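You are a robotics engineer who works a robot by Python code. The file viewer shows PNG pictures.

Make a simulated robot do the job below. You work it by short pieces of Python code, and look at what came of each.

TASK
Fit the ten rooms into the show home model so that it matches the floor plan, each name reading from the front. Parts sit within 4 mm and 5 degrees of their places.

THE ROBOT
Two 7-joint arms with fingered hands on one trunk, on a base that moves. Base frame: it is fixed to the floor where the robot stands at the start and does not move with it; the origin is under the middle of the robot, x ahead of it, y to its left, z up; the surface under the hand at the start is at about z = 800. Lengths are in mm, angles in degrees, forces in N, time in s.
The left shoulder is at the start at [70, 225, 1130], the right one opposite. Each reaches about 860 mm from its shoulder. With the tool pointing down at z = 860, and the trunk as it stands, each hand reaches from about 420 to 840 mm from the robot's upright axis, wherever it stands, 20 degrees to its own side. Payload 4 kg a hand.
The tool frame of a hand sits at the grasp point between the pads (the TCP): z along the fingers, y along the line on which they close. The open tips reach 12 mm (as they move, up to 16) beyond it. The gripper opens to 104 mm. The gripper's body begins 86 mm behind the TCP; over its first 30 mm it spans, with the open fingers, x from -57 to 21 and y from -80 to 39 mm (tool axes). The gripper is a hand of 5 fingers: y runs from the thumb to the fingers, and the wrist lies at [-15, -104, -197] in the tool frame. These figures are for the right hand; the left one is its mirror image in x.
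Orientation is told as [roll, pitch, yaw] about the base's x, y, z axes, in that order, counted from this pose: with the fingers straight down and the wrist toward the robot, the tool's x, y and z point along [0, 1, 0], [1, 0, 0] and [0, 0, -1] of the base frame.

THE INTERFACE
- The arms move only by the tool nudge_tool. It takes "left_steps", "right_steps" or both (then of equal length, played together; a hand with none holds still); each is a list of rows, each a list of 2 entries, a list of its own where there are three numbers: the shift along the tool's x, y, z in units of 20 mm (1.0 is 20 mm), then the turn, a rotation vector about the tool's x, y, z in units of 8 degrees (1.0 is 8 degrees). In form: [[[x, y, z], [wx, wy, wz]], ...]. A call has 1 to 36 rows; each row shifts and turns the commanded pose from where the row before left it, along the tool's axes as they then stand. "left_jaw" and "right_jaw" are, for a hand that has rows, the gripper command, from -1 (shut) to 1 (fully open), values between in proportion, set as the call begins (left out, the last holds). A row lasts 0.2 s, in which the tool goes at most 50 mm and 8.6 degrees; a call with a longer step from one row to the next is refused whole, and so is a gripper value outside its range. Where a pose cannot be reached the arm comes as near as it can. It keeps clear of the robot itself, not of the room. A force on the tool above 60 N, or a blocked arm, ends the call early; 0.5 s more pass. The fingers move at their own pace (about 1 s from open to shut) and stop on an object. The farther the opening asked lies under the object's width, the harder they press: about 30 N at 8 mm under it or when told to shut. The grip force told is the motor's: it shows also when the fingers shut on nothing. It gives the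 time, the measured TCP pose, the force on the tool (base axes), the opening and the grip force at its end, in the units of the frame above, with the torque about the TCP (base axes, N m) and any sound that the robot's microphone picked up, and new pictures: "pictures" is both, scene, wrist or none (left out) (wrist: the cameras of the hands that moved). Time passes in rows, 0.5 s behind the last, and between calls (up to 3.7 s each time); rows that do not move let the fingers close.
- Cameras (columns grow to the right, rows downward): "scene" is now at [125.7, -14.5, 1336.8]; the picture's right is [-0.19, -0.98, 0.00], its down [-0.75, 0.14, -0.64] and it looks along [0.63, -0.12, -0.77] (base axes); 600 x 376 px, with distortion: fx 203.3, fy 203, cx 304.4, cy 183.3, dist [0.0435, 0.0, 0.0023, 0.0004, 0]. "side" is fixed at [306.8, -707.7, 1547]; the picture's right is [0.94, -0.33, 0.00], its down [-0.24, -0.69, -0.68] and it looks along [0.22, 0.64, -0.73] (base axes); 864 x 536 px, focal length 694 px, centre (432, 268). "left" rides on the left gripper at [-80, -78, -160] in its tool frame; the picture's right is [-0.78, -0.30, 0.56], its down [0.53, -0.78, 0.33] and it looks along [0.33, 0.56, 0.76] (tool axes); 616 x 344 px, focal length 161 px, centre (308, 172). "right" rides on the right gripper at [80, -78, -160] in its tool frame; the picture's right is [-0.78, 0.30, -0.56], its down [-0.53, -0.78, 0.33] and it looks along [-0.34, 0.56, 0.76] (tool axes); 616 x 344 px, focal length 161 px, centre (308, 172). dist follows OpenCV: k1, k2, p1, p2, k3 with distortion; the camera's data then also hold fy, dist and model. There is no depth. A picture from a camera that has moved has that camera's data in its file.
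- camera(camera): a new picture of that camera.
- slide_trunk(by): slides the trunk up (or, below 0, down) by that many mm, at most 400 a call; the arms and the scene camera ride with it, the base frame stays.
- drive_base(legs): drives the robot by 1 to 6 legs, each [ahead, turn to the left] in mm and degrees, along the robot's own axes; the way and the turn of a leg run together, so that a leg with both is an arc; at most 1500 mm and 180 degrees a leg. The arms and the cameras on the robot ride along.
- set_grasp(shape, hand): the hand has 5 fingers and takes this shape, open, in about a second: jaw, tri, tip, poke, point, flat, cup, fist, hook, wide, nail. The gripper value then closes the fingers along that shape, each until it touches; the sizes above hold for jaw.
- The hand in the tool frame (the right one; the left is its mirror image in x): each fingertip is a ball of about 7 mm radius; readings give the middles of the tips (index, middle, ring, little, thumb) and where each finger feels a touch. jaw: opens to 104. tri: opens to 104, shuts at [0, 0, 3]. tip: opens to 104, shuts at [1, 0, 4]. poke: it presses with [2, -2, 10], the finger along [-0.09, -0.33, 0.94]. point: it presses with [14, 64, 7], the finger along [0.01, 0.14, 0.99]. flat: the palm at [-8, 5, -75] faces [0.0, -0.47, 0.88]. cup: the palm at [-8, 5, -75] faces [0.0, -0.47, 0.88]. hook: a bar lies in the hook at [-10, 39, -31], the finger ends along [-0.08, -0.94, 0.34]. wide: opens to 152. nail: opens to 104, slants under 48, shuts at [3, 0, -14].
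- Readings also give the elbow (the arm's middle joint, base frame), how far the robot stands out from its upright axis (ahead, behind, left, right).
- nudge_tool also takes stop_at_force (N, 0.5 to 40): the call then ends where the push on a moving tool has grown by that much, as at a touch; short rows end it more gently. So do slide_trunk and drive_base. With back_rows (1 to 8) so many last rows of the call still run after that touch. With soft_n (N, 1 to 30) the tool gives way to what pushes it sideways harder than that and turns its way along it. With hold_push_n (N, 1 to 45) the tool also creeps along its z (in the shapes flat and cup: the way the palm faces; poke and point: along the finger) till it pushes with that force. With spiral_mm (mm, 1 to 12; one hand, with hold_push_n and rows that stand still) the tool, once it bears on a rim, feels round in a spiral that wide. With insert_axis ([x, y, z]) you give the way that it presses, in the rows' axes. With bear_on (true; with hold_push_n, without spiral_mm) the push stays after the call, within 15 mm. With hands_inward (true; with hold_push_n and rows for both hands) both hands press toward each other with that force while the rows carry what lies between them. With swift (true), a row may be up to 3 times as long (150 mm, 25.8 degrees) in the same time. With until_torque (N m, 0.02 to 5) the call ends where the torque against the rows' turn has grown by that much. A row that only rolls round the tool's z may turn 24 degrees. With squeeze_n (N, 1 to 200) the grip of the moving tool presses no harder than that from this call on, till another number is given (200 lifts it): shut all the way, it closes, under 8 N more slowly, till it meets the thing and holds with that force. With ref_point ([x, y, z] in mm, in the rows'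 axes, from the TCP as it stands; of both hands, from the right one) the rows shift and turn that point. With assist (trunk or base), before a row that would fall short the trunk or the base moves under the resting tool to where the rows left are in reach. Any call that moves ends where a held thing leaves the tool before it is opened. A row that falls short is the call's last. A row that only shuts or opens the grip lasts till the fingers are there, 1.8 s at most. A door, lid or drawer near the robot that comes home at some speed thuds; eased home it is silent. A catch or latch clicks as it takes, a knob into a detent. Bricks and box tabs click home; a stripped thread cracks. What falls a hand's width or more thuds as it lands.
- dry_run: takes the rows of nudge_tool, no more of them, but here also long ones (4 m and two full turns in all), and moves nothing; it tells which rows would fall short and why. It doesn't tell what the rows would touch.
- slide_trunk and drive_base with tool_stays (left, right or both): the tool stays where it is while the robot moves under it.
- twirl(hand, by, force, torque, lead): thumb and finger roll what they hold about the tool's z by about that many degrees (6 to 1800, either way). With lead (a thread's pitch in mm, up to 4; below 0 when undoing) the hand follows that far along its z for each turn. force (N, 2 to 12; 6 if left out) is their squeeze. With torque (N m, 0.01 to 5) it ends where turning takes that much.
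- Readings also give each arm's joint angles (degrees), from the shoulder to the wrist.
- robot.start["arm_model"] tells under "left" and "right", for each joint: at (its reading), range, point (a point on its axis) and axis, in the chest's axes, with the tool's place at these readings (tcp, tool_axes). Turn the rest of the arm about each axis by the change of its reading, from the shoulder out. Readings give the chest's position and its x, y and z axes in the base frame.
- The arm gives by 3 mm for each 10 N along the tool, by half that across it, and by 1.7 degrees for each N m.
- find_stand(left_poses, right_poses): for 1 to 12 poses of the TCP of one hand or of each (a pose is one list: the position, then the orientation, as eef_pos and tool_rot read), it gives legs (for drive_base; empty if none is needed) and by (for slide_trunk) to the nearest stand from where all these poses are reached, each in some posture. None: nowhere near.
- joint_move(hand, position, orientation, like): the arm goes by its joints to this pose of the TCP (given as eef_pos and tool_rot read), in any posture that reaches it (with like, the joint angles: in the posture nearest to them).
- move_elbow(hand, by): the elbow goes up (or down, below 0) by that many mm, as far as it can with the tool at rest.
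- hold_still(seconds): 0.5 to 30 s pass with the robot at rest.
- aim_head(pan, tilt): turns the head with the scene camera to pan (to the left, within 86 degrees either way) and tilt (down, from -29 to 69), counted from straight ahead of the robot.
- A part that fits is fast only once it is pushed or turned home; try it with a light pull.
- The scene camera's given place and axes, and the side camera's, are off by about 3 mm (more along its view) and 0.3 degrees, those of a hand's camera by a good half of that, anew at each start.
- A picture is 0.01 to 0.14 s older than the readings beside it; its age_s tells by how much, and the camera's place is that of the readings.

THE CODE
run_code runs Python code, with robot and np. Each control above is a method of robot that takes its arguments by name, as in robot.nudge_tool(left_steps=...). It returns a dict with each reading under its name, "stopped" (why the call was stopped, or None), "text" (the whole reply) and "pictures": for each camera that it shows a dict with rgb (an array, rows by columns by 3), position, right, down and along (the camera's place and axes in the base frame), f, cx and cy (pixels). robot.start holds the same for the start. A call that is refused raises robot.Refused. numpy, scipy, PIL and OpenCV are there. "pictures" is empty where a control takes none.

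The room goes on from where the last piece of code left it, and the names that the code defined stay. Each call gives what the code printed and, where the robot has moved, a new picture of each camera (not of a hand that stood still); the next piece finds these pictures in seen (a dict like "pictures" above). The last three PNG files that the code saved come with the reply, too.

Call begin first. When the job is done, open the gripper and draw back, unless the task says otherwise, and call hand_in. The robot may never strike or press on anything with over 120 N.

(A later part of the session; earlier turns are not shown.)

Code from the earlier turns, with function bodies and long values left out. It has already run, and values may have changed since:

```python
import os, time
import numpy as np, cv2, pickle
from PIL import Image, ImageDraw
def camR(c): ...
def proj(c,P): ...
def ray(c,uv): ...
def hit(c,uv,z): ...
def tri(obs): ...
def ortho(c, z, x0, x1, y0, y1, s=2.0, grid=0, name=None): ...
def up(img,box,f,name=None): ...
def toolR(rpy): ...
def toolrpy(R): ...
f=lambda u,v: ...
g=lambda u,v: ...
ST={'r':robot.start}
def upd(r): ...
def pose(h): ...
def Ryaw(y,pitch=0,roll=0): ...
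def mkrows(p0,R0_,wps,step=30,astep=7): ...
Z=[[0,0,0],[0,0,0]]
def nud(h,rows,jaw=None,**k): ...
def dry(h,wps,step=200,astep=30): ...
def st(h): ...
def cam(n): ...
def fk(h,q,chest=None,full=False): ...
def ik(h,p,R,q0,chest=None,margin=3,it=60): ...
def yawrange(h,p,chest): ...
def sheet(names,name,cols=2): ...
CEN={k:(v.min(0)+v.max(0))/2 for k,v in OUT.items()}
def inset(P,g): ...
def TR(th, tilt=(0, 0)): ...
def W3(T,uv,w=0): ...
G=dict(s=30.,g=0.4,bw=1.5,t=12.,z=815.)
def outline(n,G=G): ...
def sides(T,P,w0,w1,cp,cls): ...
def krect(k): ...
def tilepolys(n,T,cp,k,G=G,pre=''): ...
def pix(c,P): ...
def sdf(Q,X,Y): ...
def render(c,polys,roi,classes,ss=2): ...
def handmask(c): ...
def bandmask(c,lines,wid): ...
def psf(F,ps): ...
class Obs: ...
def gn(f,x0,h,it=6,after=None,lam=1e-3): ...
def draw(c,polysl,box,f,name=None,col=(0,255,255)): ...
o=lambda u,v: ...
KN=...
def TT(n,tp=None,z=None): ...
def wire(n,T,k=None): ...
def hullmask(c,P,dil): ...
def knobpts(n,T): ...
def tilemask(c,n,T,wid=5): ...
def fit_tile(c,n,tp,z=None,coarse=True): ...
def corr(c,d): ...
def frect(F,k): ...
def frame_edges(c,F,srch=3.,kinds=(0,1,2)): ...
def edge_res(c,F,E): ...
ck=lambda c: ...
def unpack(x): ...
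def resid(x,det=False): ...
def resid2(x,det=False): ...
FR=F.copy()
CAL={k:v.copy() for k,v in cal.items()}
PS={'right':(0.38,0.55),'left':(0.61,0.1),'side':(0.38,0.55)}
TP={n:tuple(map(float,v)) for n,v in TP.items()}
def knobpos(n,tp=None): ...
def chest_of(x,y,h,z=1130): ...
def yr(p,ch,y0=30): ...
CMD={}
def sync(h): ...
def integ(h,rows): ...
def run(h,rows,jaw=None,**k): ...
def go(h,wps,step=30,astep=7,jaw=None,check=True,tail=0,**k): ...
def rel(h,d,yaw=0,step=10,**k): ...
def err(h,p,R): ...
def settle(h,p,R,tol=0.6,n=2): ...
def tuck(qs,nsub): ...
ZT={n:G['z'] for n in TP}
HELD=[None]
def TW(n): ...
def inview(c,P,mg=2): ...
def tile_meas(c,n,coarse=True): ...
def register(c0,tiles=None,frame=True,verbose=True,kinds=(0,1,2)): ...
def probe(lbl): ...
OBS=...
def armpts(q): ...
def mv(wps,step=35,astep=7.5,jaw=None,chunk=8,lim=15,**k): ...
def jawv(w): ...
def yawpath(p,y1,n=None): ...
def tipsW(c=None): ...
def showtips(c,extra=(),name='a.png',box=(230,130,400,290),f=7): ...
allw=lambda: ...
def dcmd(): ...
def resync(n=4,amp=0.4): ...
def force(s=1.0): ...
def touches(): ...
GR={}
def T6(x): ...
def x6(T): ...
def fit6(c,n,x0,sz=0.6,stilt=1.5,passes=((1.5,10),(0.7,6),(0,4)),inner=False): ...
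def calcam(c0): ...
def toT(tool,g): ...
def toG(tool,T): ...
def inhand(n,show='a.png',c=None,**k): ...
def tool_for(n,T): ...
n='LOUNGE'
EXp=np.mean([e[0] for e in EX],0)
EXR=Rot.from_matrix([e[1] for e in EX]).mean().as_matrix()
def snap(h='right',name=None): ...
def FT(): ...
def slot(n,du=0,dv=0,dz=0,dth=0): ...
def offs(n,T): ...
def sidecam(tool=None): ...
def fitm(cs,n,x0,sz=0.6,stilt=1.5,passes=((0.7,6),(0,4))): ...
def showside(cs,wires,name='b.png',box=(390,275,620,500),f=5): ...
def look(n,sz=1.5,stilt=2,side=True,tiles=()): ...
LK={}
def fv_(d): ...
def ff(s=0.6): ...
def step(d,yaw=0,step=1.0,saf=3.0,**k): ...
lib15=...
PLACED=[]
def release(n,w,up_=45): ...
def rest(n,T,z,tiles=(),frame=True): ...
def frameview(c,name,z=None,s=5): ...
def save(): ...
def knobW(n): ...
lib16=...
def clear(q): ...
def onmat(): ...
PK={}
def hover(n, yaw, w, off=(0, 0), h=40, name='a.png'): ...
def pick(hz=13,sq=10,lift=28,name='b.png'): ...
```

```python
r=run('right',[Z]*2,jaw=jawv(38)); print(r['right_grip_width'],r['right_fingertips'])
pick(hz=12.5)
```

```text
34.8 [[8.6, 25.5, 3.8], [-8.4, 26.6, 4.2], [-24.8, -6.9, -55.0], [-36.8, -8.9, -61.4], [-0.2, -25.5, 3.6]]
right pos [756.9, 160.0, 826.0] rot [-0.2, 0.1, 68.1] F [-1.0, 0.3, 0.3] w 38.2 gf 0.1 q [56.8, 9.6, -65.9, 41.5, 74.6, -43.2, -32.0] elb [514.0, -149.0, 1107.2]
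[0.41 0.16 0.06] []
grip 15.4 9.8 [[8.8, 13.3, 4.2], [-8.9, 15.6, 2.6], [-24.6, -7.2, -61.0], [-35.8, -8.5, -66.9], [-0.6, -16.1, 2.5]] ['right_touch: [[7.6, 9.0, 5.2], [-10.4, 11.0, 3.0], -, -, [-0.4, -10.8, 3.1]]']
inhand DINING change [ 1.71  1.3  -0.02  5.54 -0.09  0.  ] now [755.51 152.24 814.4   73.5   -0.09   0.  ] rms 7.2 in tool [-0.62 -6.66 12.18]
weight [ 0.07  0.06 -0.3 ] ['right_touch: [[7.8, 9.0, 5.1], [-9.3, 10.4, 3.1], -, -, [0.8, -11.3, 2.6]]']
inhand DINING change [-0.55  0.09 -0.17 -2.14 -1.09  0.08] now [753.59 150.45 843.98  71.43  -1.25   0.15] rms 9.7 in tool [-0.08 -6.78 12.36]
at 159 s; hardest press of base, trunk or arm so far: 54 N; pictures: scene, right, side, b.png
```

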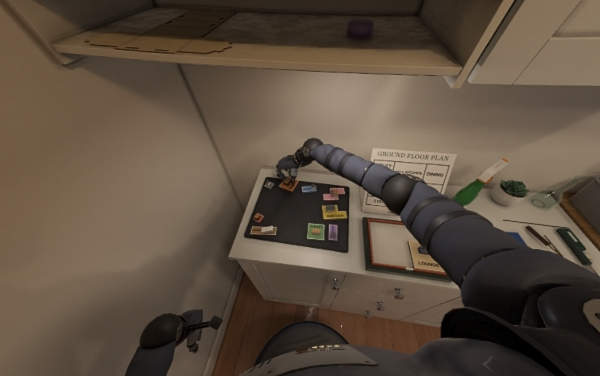

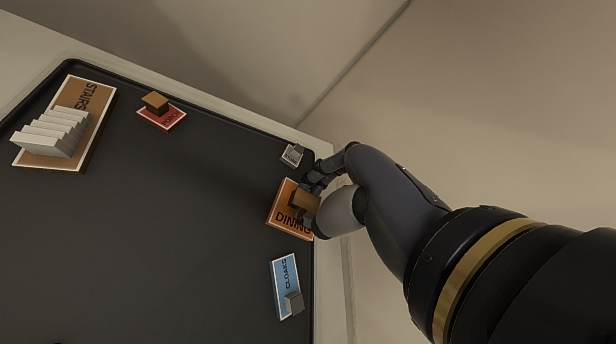

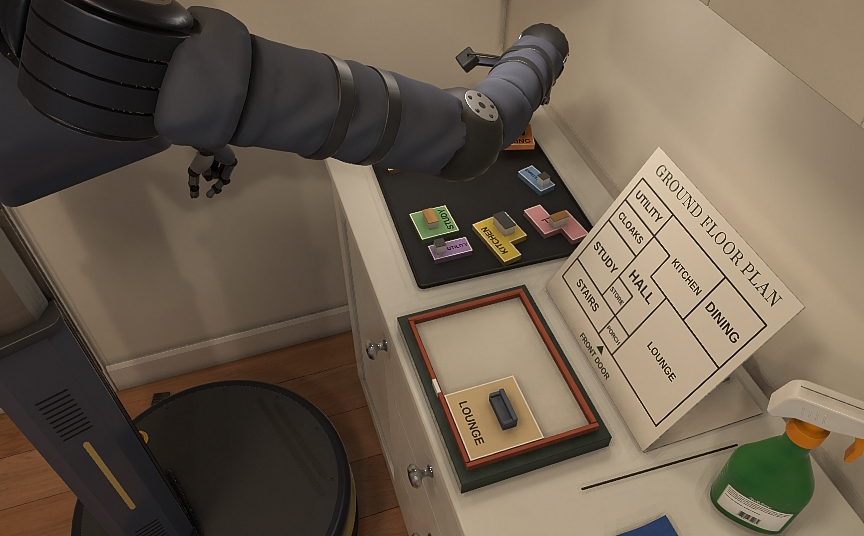

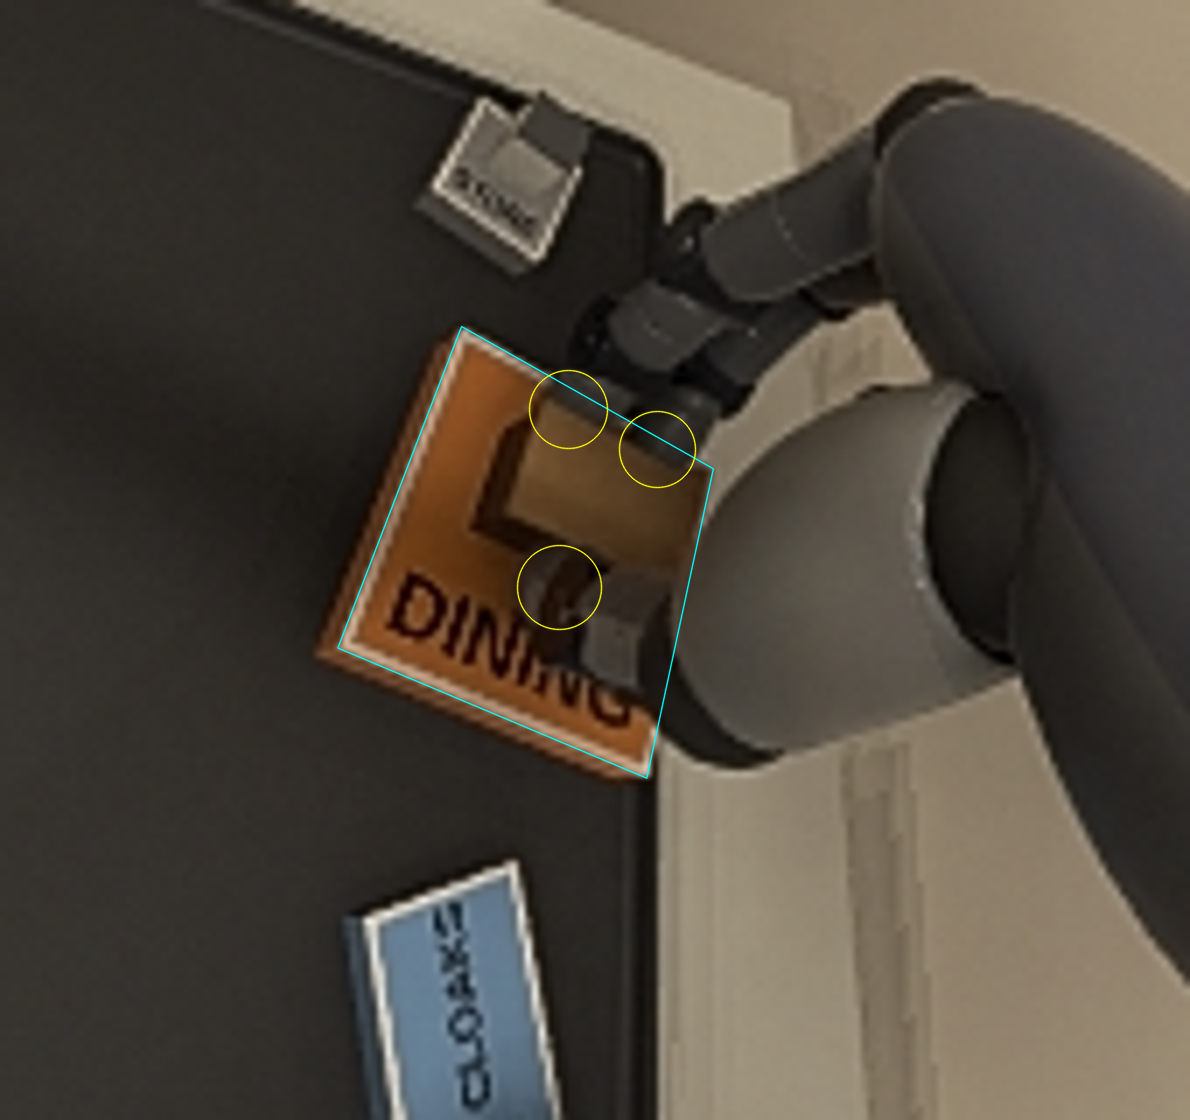

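```python
lib17=r'''
_fe=frame_edges if 'wrapped' not in frame_edges.__dict__ else _fe
def frame_edges(c,F,srch=3.,kinds=(0,1,2)):
    c2=dict(c); occ=list(c.get('occ',[]))
    Ts=[(t,TW(t)) for t in PLACED if t!=HELD[0]]
    if HELD[0] and 'tcp' in c: Ts.append((HELD[0],toT(c['tcp'],GR[HELD[0]])))
    for t,T in Ts:
        P=np.r_[W3(T,inset(outline(t),-1)),W3(T,inset(outline(t),-1),-10),knobpts(t,T)]
        if ((P-c['position'])@c['along']>20).all(): occ.append(cv2.convexHull(pix(c,P).astype(np.float32))[:,0])
    c2['occ']=occ; return _fe(c2,F,srch,kinds)
frame_edges.wrapped=1
def carry(n,T,via=((620,40),(570,-150)),z=892):
    p1,R1=tool_for(n,T); y1=toolrpy(R1)[2]; p0,R=CMD['right']; y0=toolrpy(R)[2]
    if y0<-130: y0+=360
    w=[((p0[0],p0[1],z),None)]
    for i,v in enumerate(via): w.append(((v[0],v[1],z),Ryaw(y0+(y1-y0)*(i+1)/(len(via)+1))))
    w+=[((p1[0],p1[1],z),R1),(p1,R1)]
    mv(w); print('bias',resync(2)); st('right')
def to(n,T,step=2.,saf=3.,**k):
    r=go('right',[tool_for(n,T)],step=step,astep=2,check=False,stop_at_force=saf,**k); f=ff(); print('  F(u,v,w)',f,'w',ST['r']['right_grip_width']); return r,f
def pics(n,box=(390,275,620,500),f=5):
    T=T6(LK['x']); showside(LK['cs'],[W3(T,outline(n))],'b.png',box,f); showtips(LK['c'],[W3(T,outline(n))],'a.png',box=(220,130,390,290))
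'''
open('lib17.py','w').write(lib17); exec(lib17)
n='DINING'
carry(n,slot(n,-100,-6,22),via=((680,80),(590,-120))); look(n)
to(n,slot(n,-100,-6,6),step=4); look(n)
to(n,slot(n,-100,-6,1.5)); look(n); pics(n)
```

```text
bias [-1.25  0.05  0.94]
right pos [588.8, -244.7, 870.3] rot [-0.1, -0.8, -4.2] F [0.3, 0.2, -1.0] w 15.3 gf 10.4 q [18.5, 81.1, -60.9, 125.1, 12.1, -57.4, 93.8] elb [359.2, -495.4, 1218.5]
DINING offs [-100.43   -8.1    23.8     1.9    -0.4     0.03] [(467, 12.5), (211, 14.7)] slip [-0.16 -0.38 -0.08] true-cmd [-0.39  0.58  0.75]
  F(u,v,w) [-0.14 -0.25 -0.39] w 15.3
DINING offs [-100.7    -6.61    5.74   -1.68    0.82   -0.06] [(478, 9.4), (218, 12.2)] slip [ 0.45 -0.12  0.24] true-cmd [-0.61  0.14  0.02]
  F(u,v,w) [-0.12 -0.26  0.12] w 15.3
DINING offs [-100.4    -6.69    1.7    -0.33    0.14    0.45] [(479, 10.7), (214, 7.7)] slip [ 0.03 -0.02 -0.09] true-cmd [-0.69  0.23  0.12]
at 169 s; hardest press of base, trunk or arm so far: 54 N; pictures: scene, right, side, b.png, a.png
```

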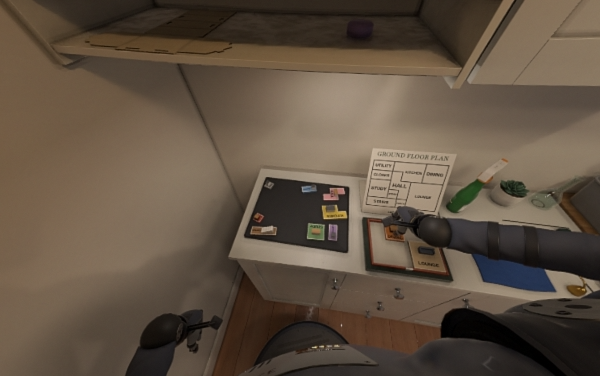

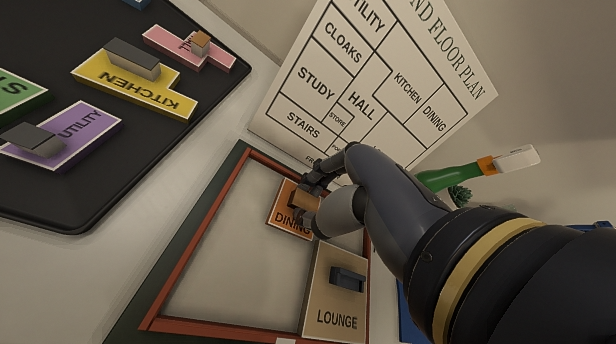

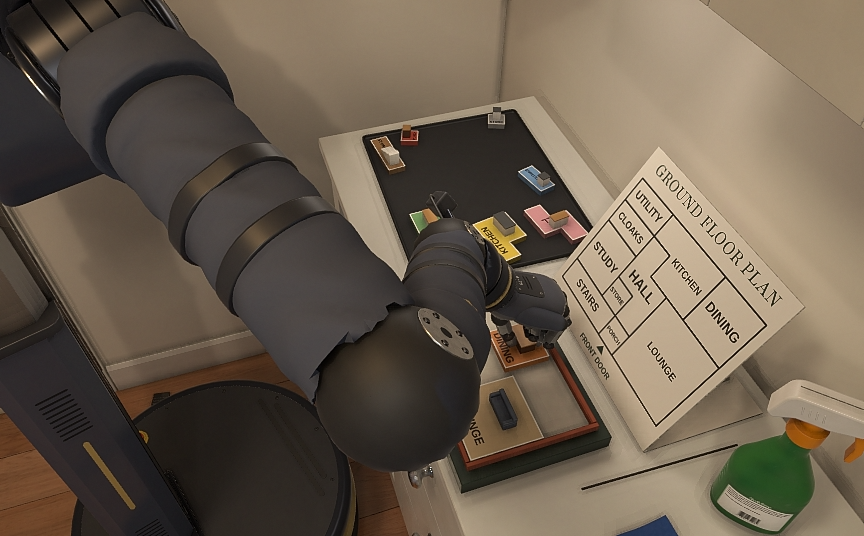

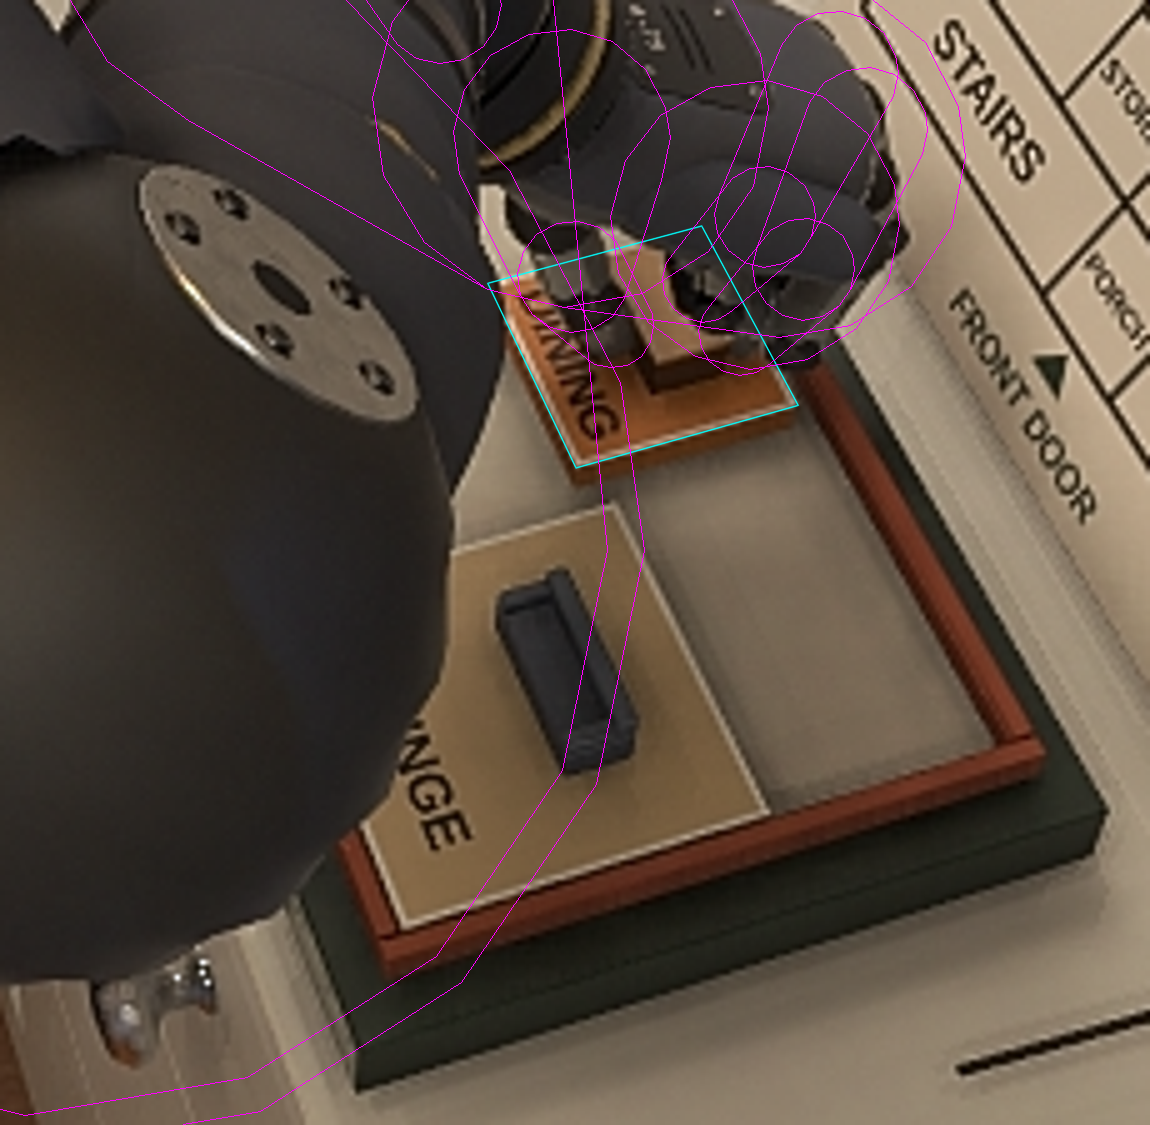

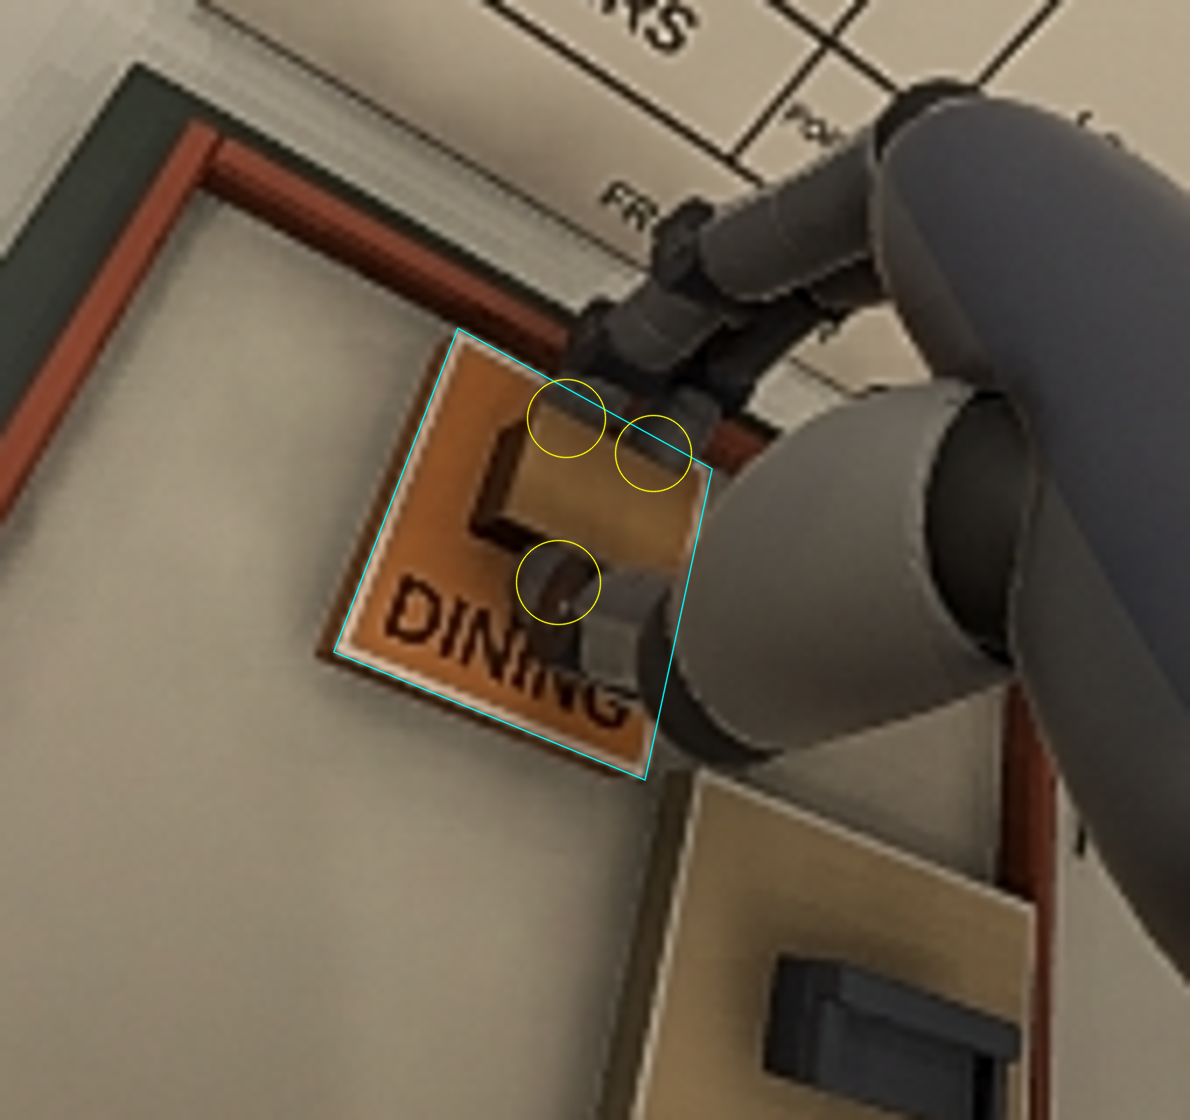

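```python
to(n,slot(n,-96,1.8,1.2),step=2,saf=4); look(n)
step((12,0,0),step=2,saf=4); look(n)
```

```text
F(u,v,w) [-0.06 -1.27 -0.08] w 15.0
DINING offs [-96.71   0.42   1.61  -0.01   0.37   1.23] [(495, 10.1), (239, 7.1)] slip [-0.1  -0.75  0.1 ] true-cmd [-0.64  0.63  0.53]
  step (12, 0, 0) F(u,v,w) [-0.22 -0.76  0.03] w 15.1
DINING offs [-84.66   0.42   1.3   -0.02   0.24   2.34] [(497, 8.8), (250, 6.5)] slip [0.38 0.18 0.04] true-cmd [-0.86  0.21  0.25]
at 173 s; hardest press of base, trunk or arm so far: 54 N; pictures: scene, right, side
```

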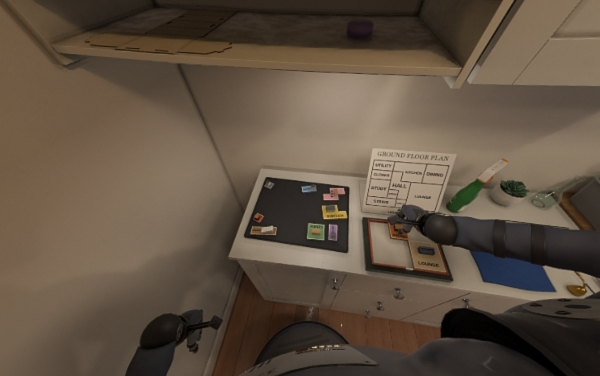

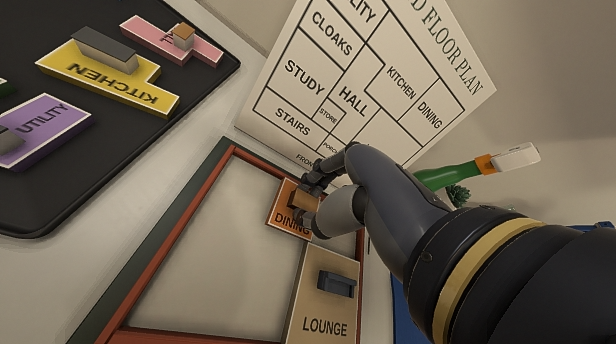

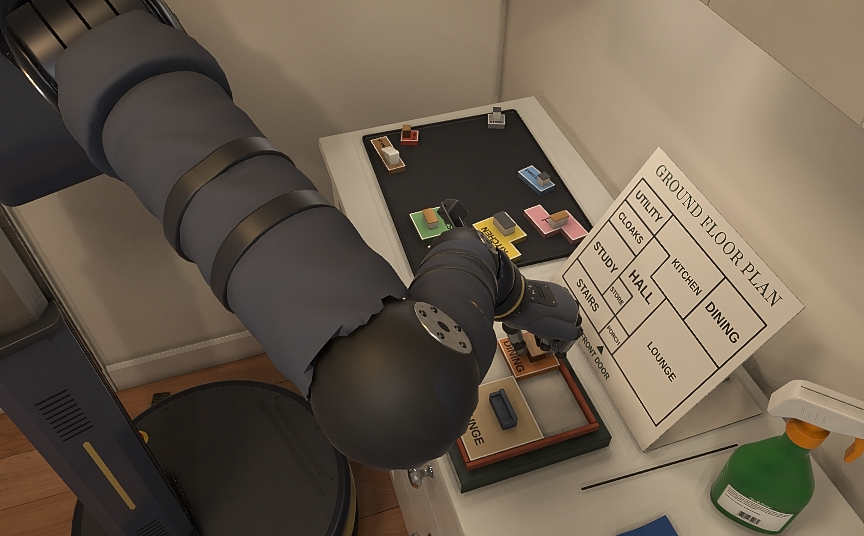

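```python
step((40,-0.5,0.7),step=4,saf=4); look(n)
step((40,0,0),step=4,saf=4); x=look(n)
o_=offs(n,T6(x)); step((0.5-o_[0]+1.3,0,0),step=1,saf=4); x=look(n); pics(n)
```

```text
step (40, -0.5, 0.7) F(u,v,w) [-0.01 -0.26 -0.19] w 15.1
DINING offs [-45.7    0.11   1.72   0.76   0.34   2.1 ] [(488, 22.0), (419, 33.1)] slip [-0.11  0.24  0.08] true-cmd [-0.88  1.39  0.04]
  step (40, 0, 0) F(u,v,w) [-0.18 -0.22  0.04] w 15.5
DINING offs [-5.18  0.14  1.28  0.92 -0.35  2.12] [(486, 15.2), (408, 20.3)] slip [-0.09 -0.    0.03] true-cmd [-0.85  0.98 -0.37]
  step (np.float64(6.980393563683612), 0, 0) F(u,v,w) [-1.1  -0.19 -0.07] w 15.4
DINING offs [ 0.72  0.52  1.45  0.04 -0.08  2.48] [(488, 12.9), (411, 18.2)] slip [ 0.48 -0.03 -0.1 ] true-cmd [-0.47  1.56 -0.31]
at 181 s; hardest press of base, trunk or arm so far: 54 N; pictures: scene, right, side, b.png, a.png
```

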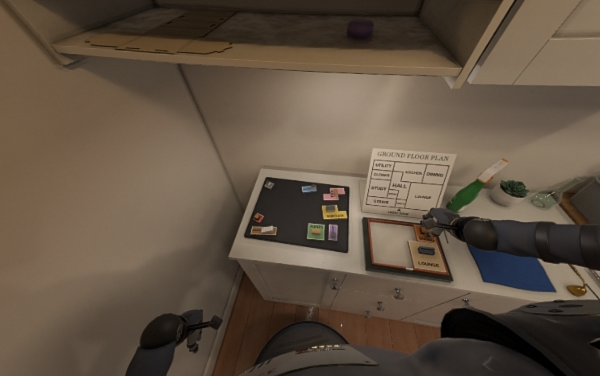

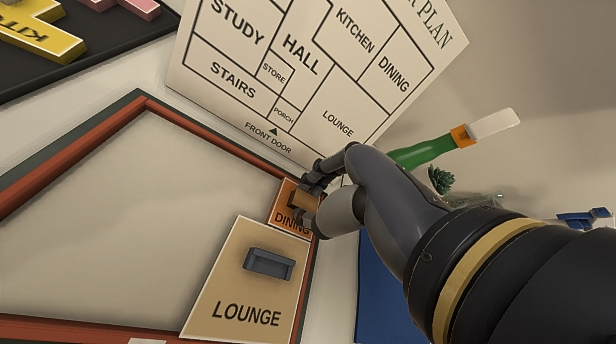

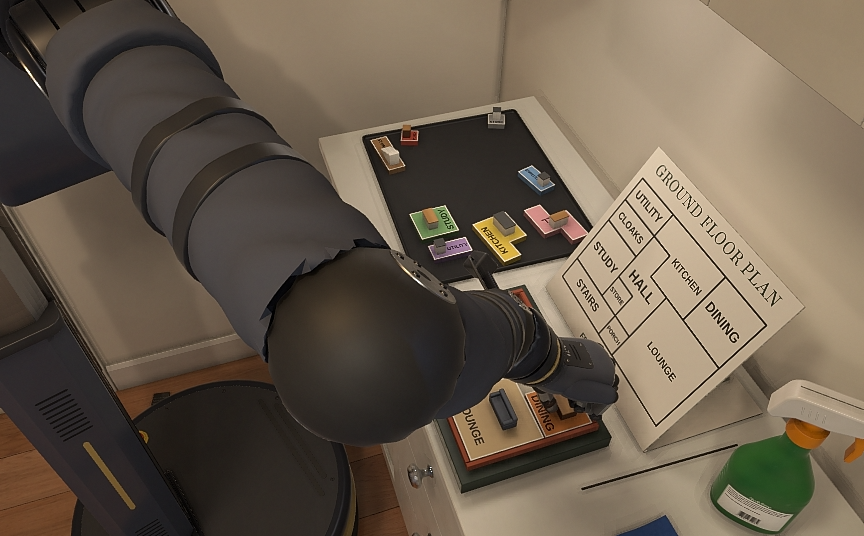

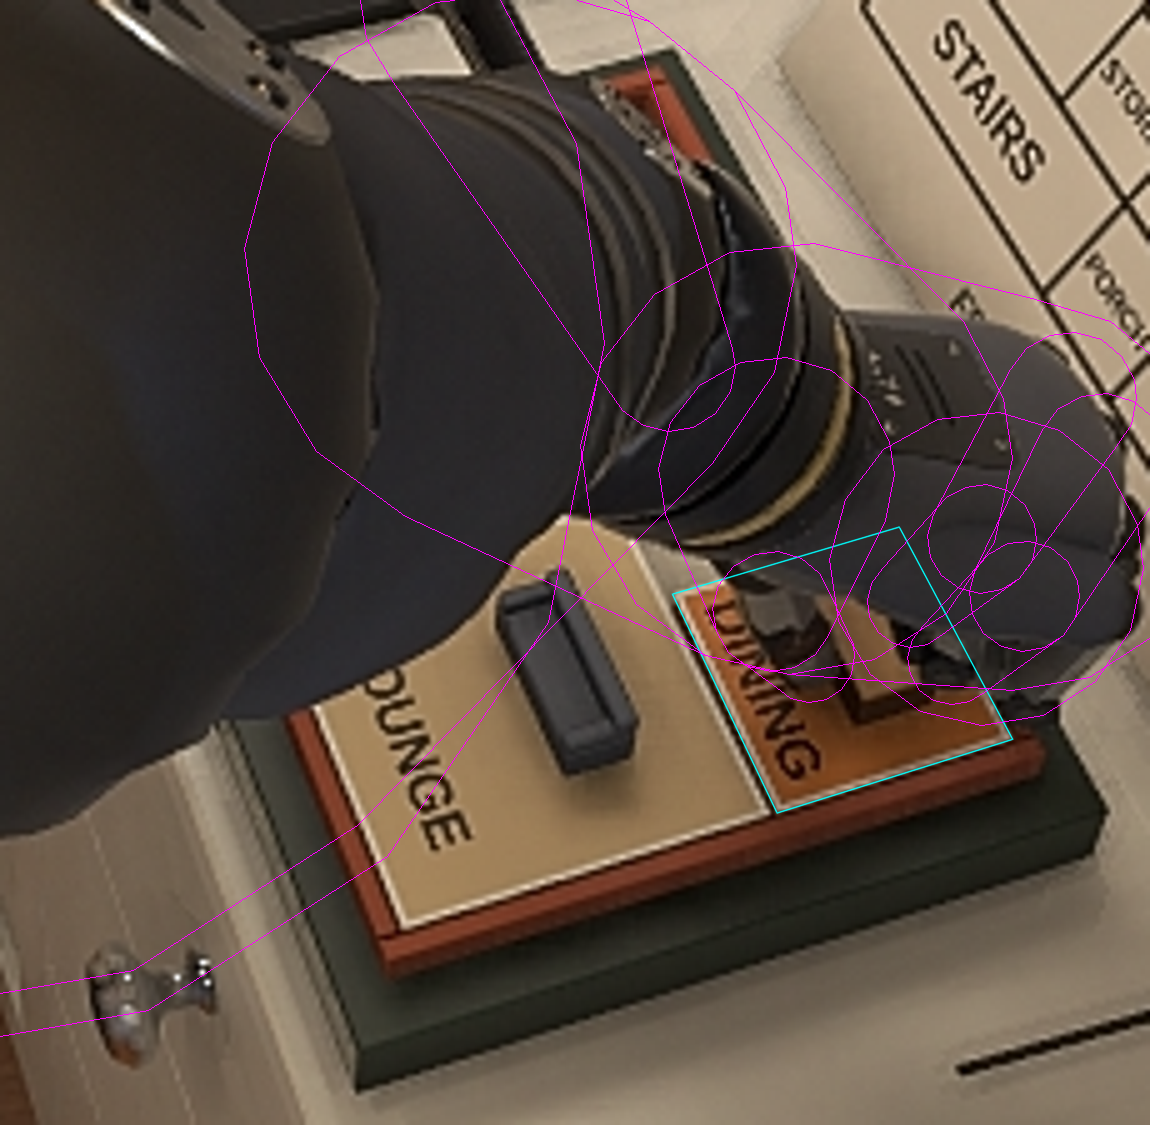

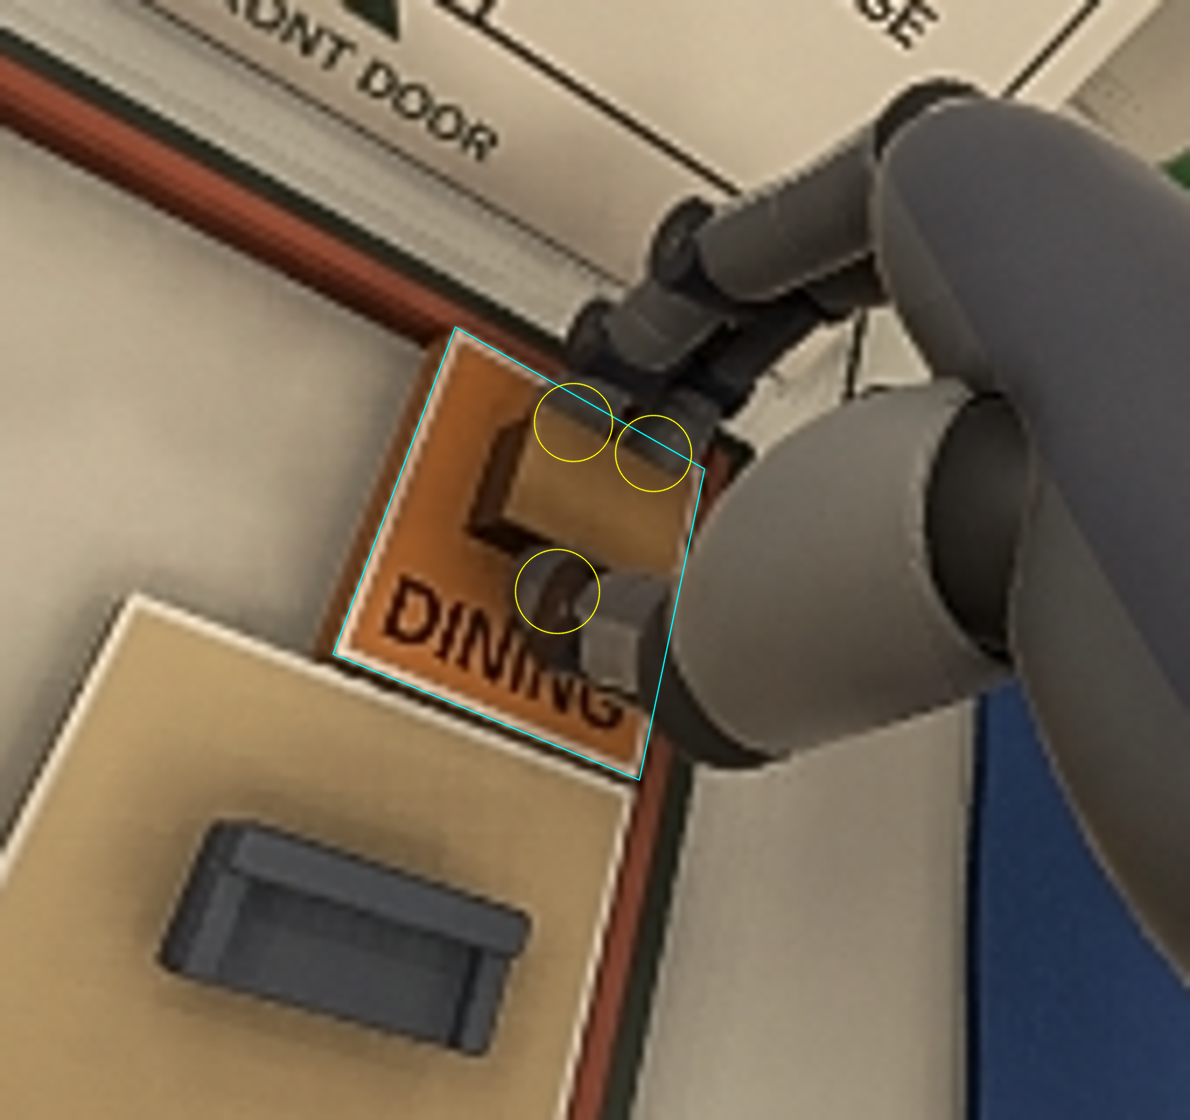

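```python
step((0.3,0.3,-1.8),step=0.8,saf=3); look(n)
T=release(n,31); PLACED.append(n)
r=mv([((570,-370,900),Ryaw(0))])
x=rest(n,slot(n),FT()[0][2]); x=rest('LOUNGE',TW('LOUNGE'),FT()[0][2]); frameview(LK['c'],'a.png'); save()
```

```text
step (0.3, 0.3, -1.8) F(u,v,w) [-2.74 -0.64  1.62] w 15.5
DINING offs [ 0.66  0.6   0.08  0.03  0.06 -0.09] [(486, 11.3), (423, 34.7)] slip [-0.06  0.13 -0.08] true-cmd [-0.81  1.99  0.04]
released 28.8 ['right_touch: [-, -, -, -, [3.1, -29.3, 13.3]]'] [-0.64 -0.22  1.52]
DINING rests at [ 586.12 -345.03  833.78   -1.18   -1.5    -1.26] offs [ 0.47 -2.39 -0.69 -0.34  1.28 -1.48] [(651, 38.9), (387, 45.2)]
LOUNGE rests at [ 513.37 -328.86  834.12   -0.8    -0.16    0.4 ] offs [ 0.37 -0.37 -0.35  0.04 -0.4  -0.17] [(1601, 24.7), (986, 19.7)]
at 189 s; hardest press of base, trunk or arm so far: 54 N; pictures: scene, right, side, a.png
```

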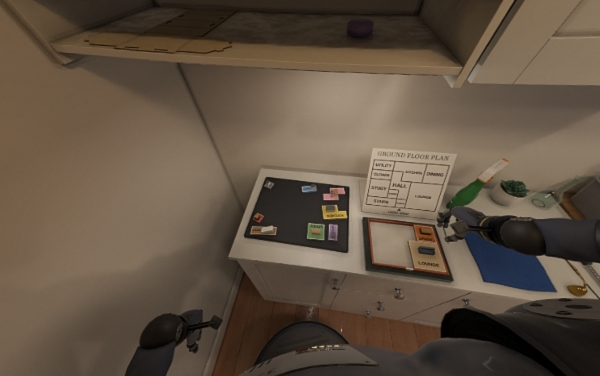

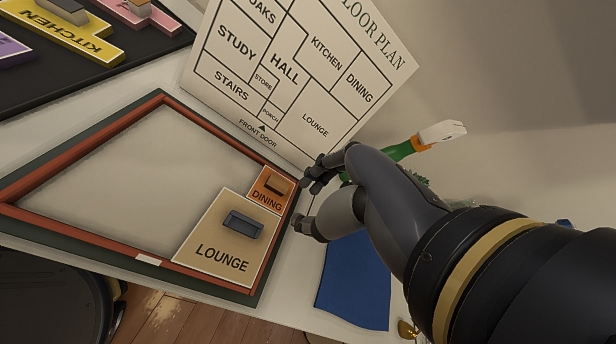

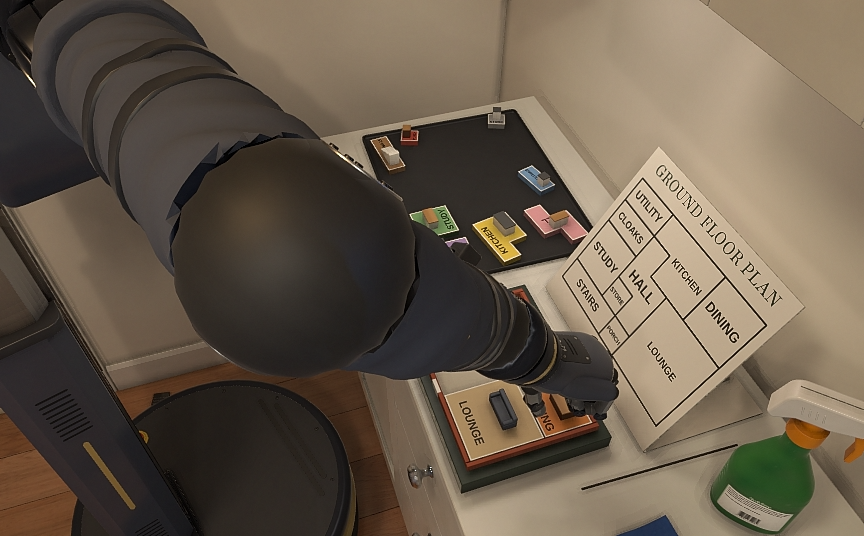

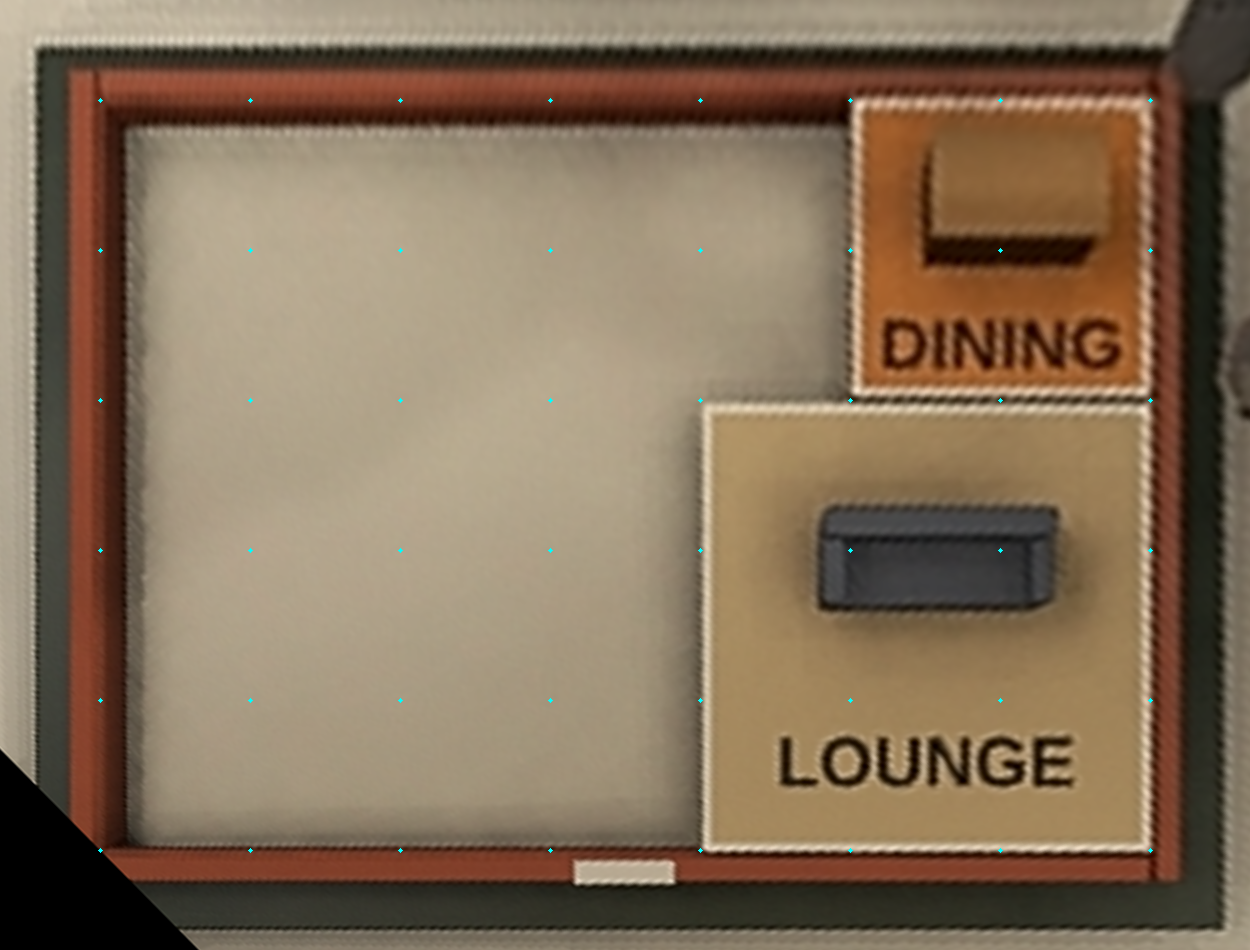

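```python
lib18=r'''
def scenepolys(n,T,cp):
    L=tilepolys(n,T,cp,None); Tf=FT(); d=Tf[1].T@(T[0]-Tf[0])
    if abs(d[0])>150 or abs(d[1])>120: return L
    P=outline(n); sd_=[l for l in L if l[0][0]=='s']; top=[l for l in L if l[0][0]!='s']
    R_=lambda a,b:np.array([[-a,-b],[a,-b],[a,b],[-a,b]])
    out=[('nwi',W3(Tf,R_(106,76),-0.3)),('bg',W3(Tf,R_(105.2,75.2),-10))]
    near=[t for t in PLACED if t!=n and np.abs((CEN[t]-[3.5,2.5])*30-d[:2]).max()<110]
    for t in near: out+=[('n'+t+'s',Q) for _,Q in sides(TW(t),outline(t),-10,0,cp,'s')]
    out+=sd_
    a,b=R_(105.6,75.6),R_(111.3,81.3)
    for i in range(4): out.append(('nw',W3(Tf,np.array([a[i],b[i],b[(i+1)%4],a[(i+1)%4]]),-0.3)))
    for t in near: out+=[('b',W3(TW(t),outline(t))),('n'+t+'f',W3(TW(t),inset(outline(t),G['bw'])))]
    if d[2]>0.05: out+=sides(T,P,-min(10,d[2]),0,cp,'s')
    return out+top
class Obs2(Obs):
    def __init__(s,c,mask,polys,sm=0.0):
        Obs.__init__(s,c,mask,[p for p in polys if p[0]!='bg'],sm)
        if s.n<20: return
        F=render(c,polys,s.roi,s.classes); keep=[i for i,k in enumerate(s.classes) if k[0]!='n' or F[i][s.m].sum()>0.5]
        s.classes=[s.classes[i] for i in keep]; s.prior=s.prior[keep]; s.lam=s.lam[keep]
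        for i,k in enumerate(s.classes):
            if k[0]=='n' and k[-1]=='s': s.prior[i]=(50,40,30); s.lam[i]=2
def fitm(cs,n,x0,sz=0.6,stilt=1.5,passes=((0.7,6),(0,4))):
    x=np.array(x0,float); x0=x.copy()
    for sm,wid in passes:
        T=T6(x); obs=[]
        for c in cs:
            m,tot=tilemask(c,n,T,wid)
            for t in PLACED:
                if t!=n and ((knobpts(t,TW(t))-c['position'])@c['along']>20).all(): m&=1-hullmask(c,knobpts(t,TW(t)),1)
            if m.sum()>60: obs.append(Obs2(c,m,scenepolys(n,T,c['position']),sm))
        x=gn(lambda x:np.r_[np.concatenate([ob.res(scenepolys(n,T6(x),ob.c['position']),PS[ck(ob.c)]) for ob in obs])/25,(x[2]-x0[2])/sz,(x[4:]-x0[4:])/stilt],x,[.2,.2,.2,.3,.4,.4],it=6,after=lambda:[ob.rew() for ob in obs])
    return x,obs
def rest(n,T,z,tiles=(),frame=True,new=True,passes=((0.6,6),(0,4))):
    x=x6(T); TP[n]=(x[0],x[1],x[3]); ZT[n]=z
    if new: c=register(snap(),[t for t in tiles if t!=n],frame,verbose=False); cs=sidecam(c['true'])
    else: c,cs=LK['c'],LK['cs']
    x,obs=fitm([c,cs],n,[x[0],x[1],z,x[3],0,0],sz=1,stilt=1,passes=passes)
    print(n,'rests at',x,'offs',offs(n,T6(x)) if n in PLACED else '',[(o_.n,float(np.sqrt((o_.r**2).mean()).round(1))) for o_ in obs])
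    TP[n]=(float(x[0]),float(x[1]),float(x[3])); LK.update(c=c,cs=cs,x=x); return x
'''
open('lib18.py','w').write(lib18); exec(lib18)
t0=time.time(); rest('DINING',slot('DINING'),FT()[0][2],new=False); rest('LOUNGE',TW('LOUNGE'),FT()[0][2],new=False); print(time.time()-t0); save()
r=mv([((570,-200,900),Ryaw(5)),((620,-40,900),Ryaw(10))])
hover('KITCHEN',TP['KITCHEN'][2]-180,36,off=(0,2))
```

```text
DINING rests at [ 589.18 -345.02  834.08   -0.82   -0.31    0.05] offs [ 0.41  0.67 -0.39  0.02 -0.04 -0.31] [(598, 9.9), (363, 14.8)]
LOUNGE rests at [ 513.33 -328.91  834.27   -0.8    -0.13    0.29] offs [ 0.42 -0.41 -0.2   0.04 -0.29 -0.14] [(1598, 11.4), (996, 14.7)]
4.765531778335571
bias [-0.37 -1.13  1.09]
reg [ 1.51  0.33  0.04  0.07 -0.01 -0.03] {'STUDY': 0.14, 'UTILITY': 0.14, 'CLOAKS': 0.06, 'STORE': 0.09} edges 0 
   true tcp [662.04 -23.35 852.3 ] [ 0.05 -0.15  9.84] minus read [ 0.63 -1.15  0.75]
KITCHEN moved by [-0.04 -0.15 -0.12] rms 9.6 640
right pos [661.4, -22.7, 852.5] rot [0.1, -0.1, 9.7] F [-0.1, 0.2, -0.6] w 32.9 gf 0.1 q [35.2, 41.3, -61.4, 104.8, 16.0, -71.3, 67.6] elb [445.4, -342.1, 1071.1]
at 195 s; hardest press of base, trunk or arm so far: 54 N; pictures: scene, right, side, a.png
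```

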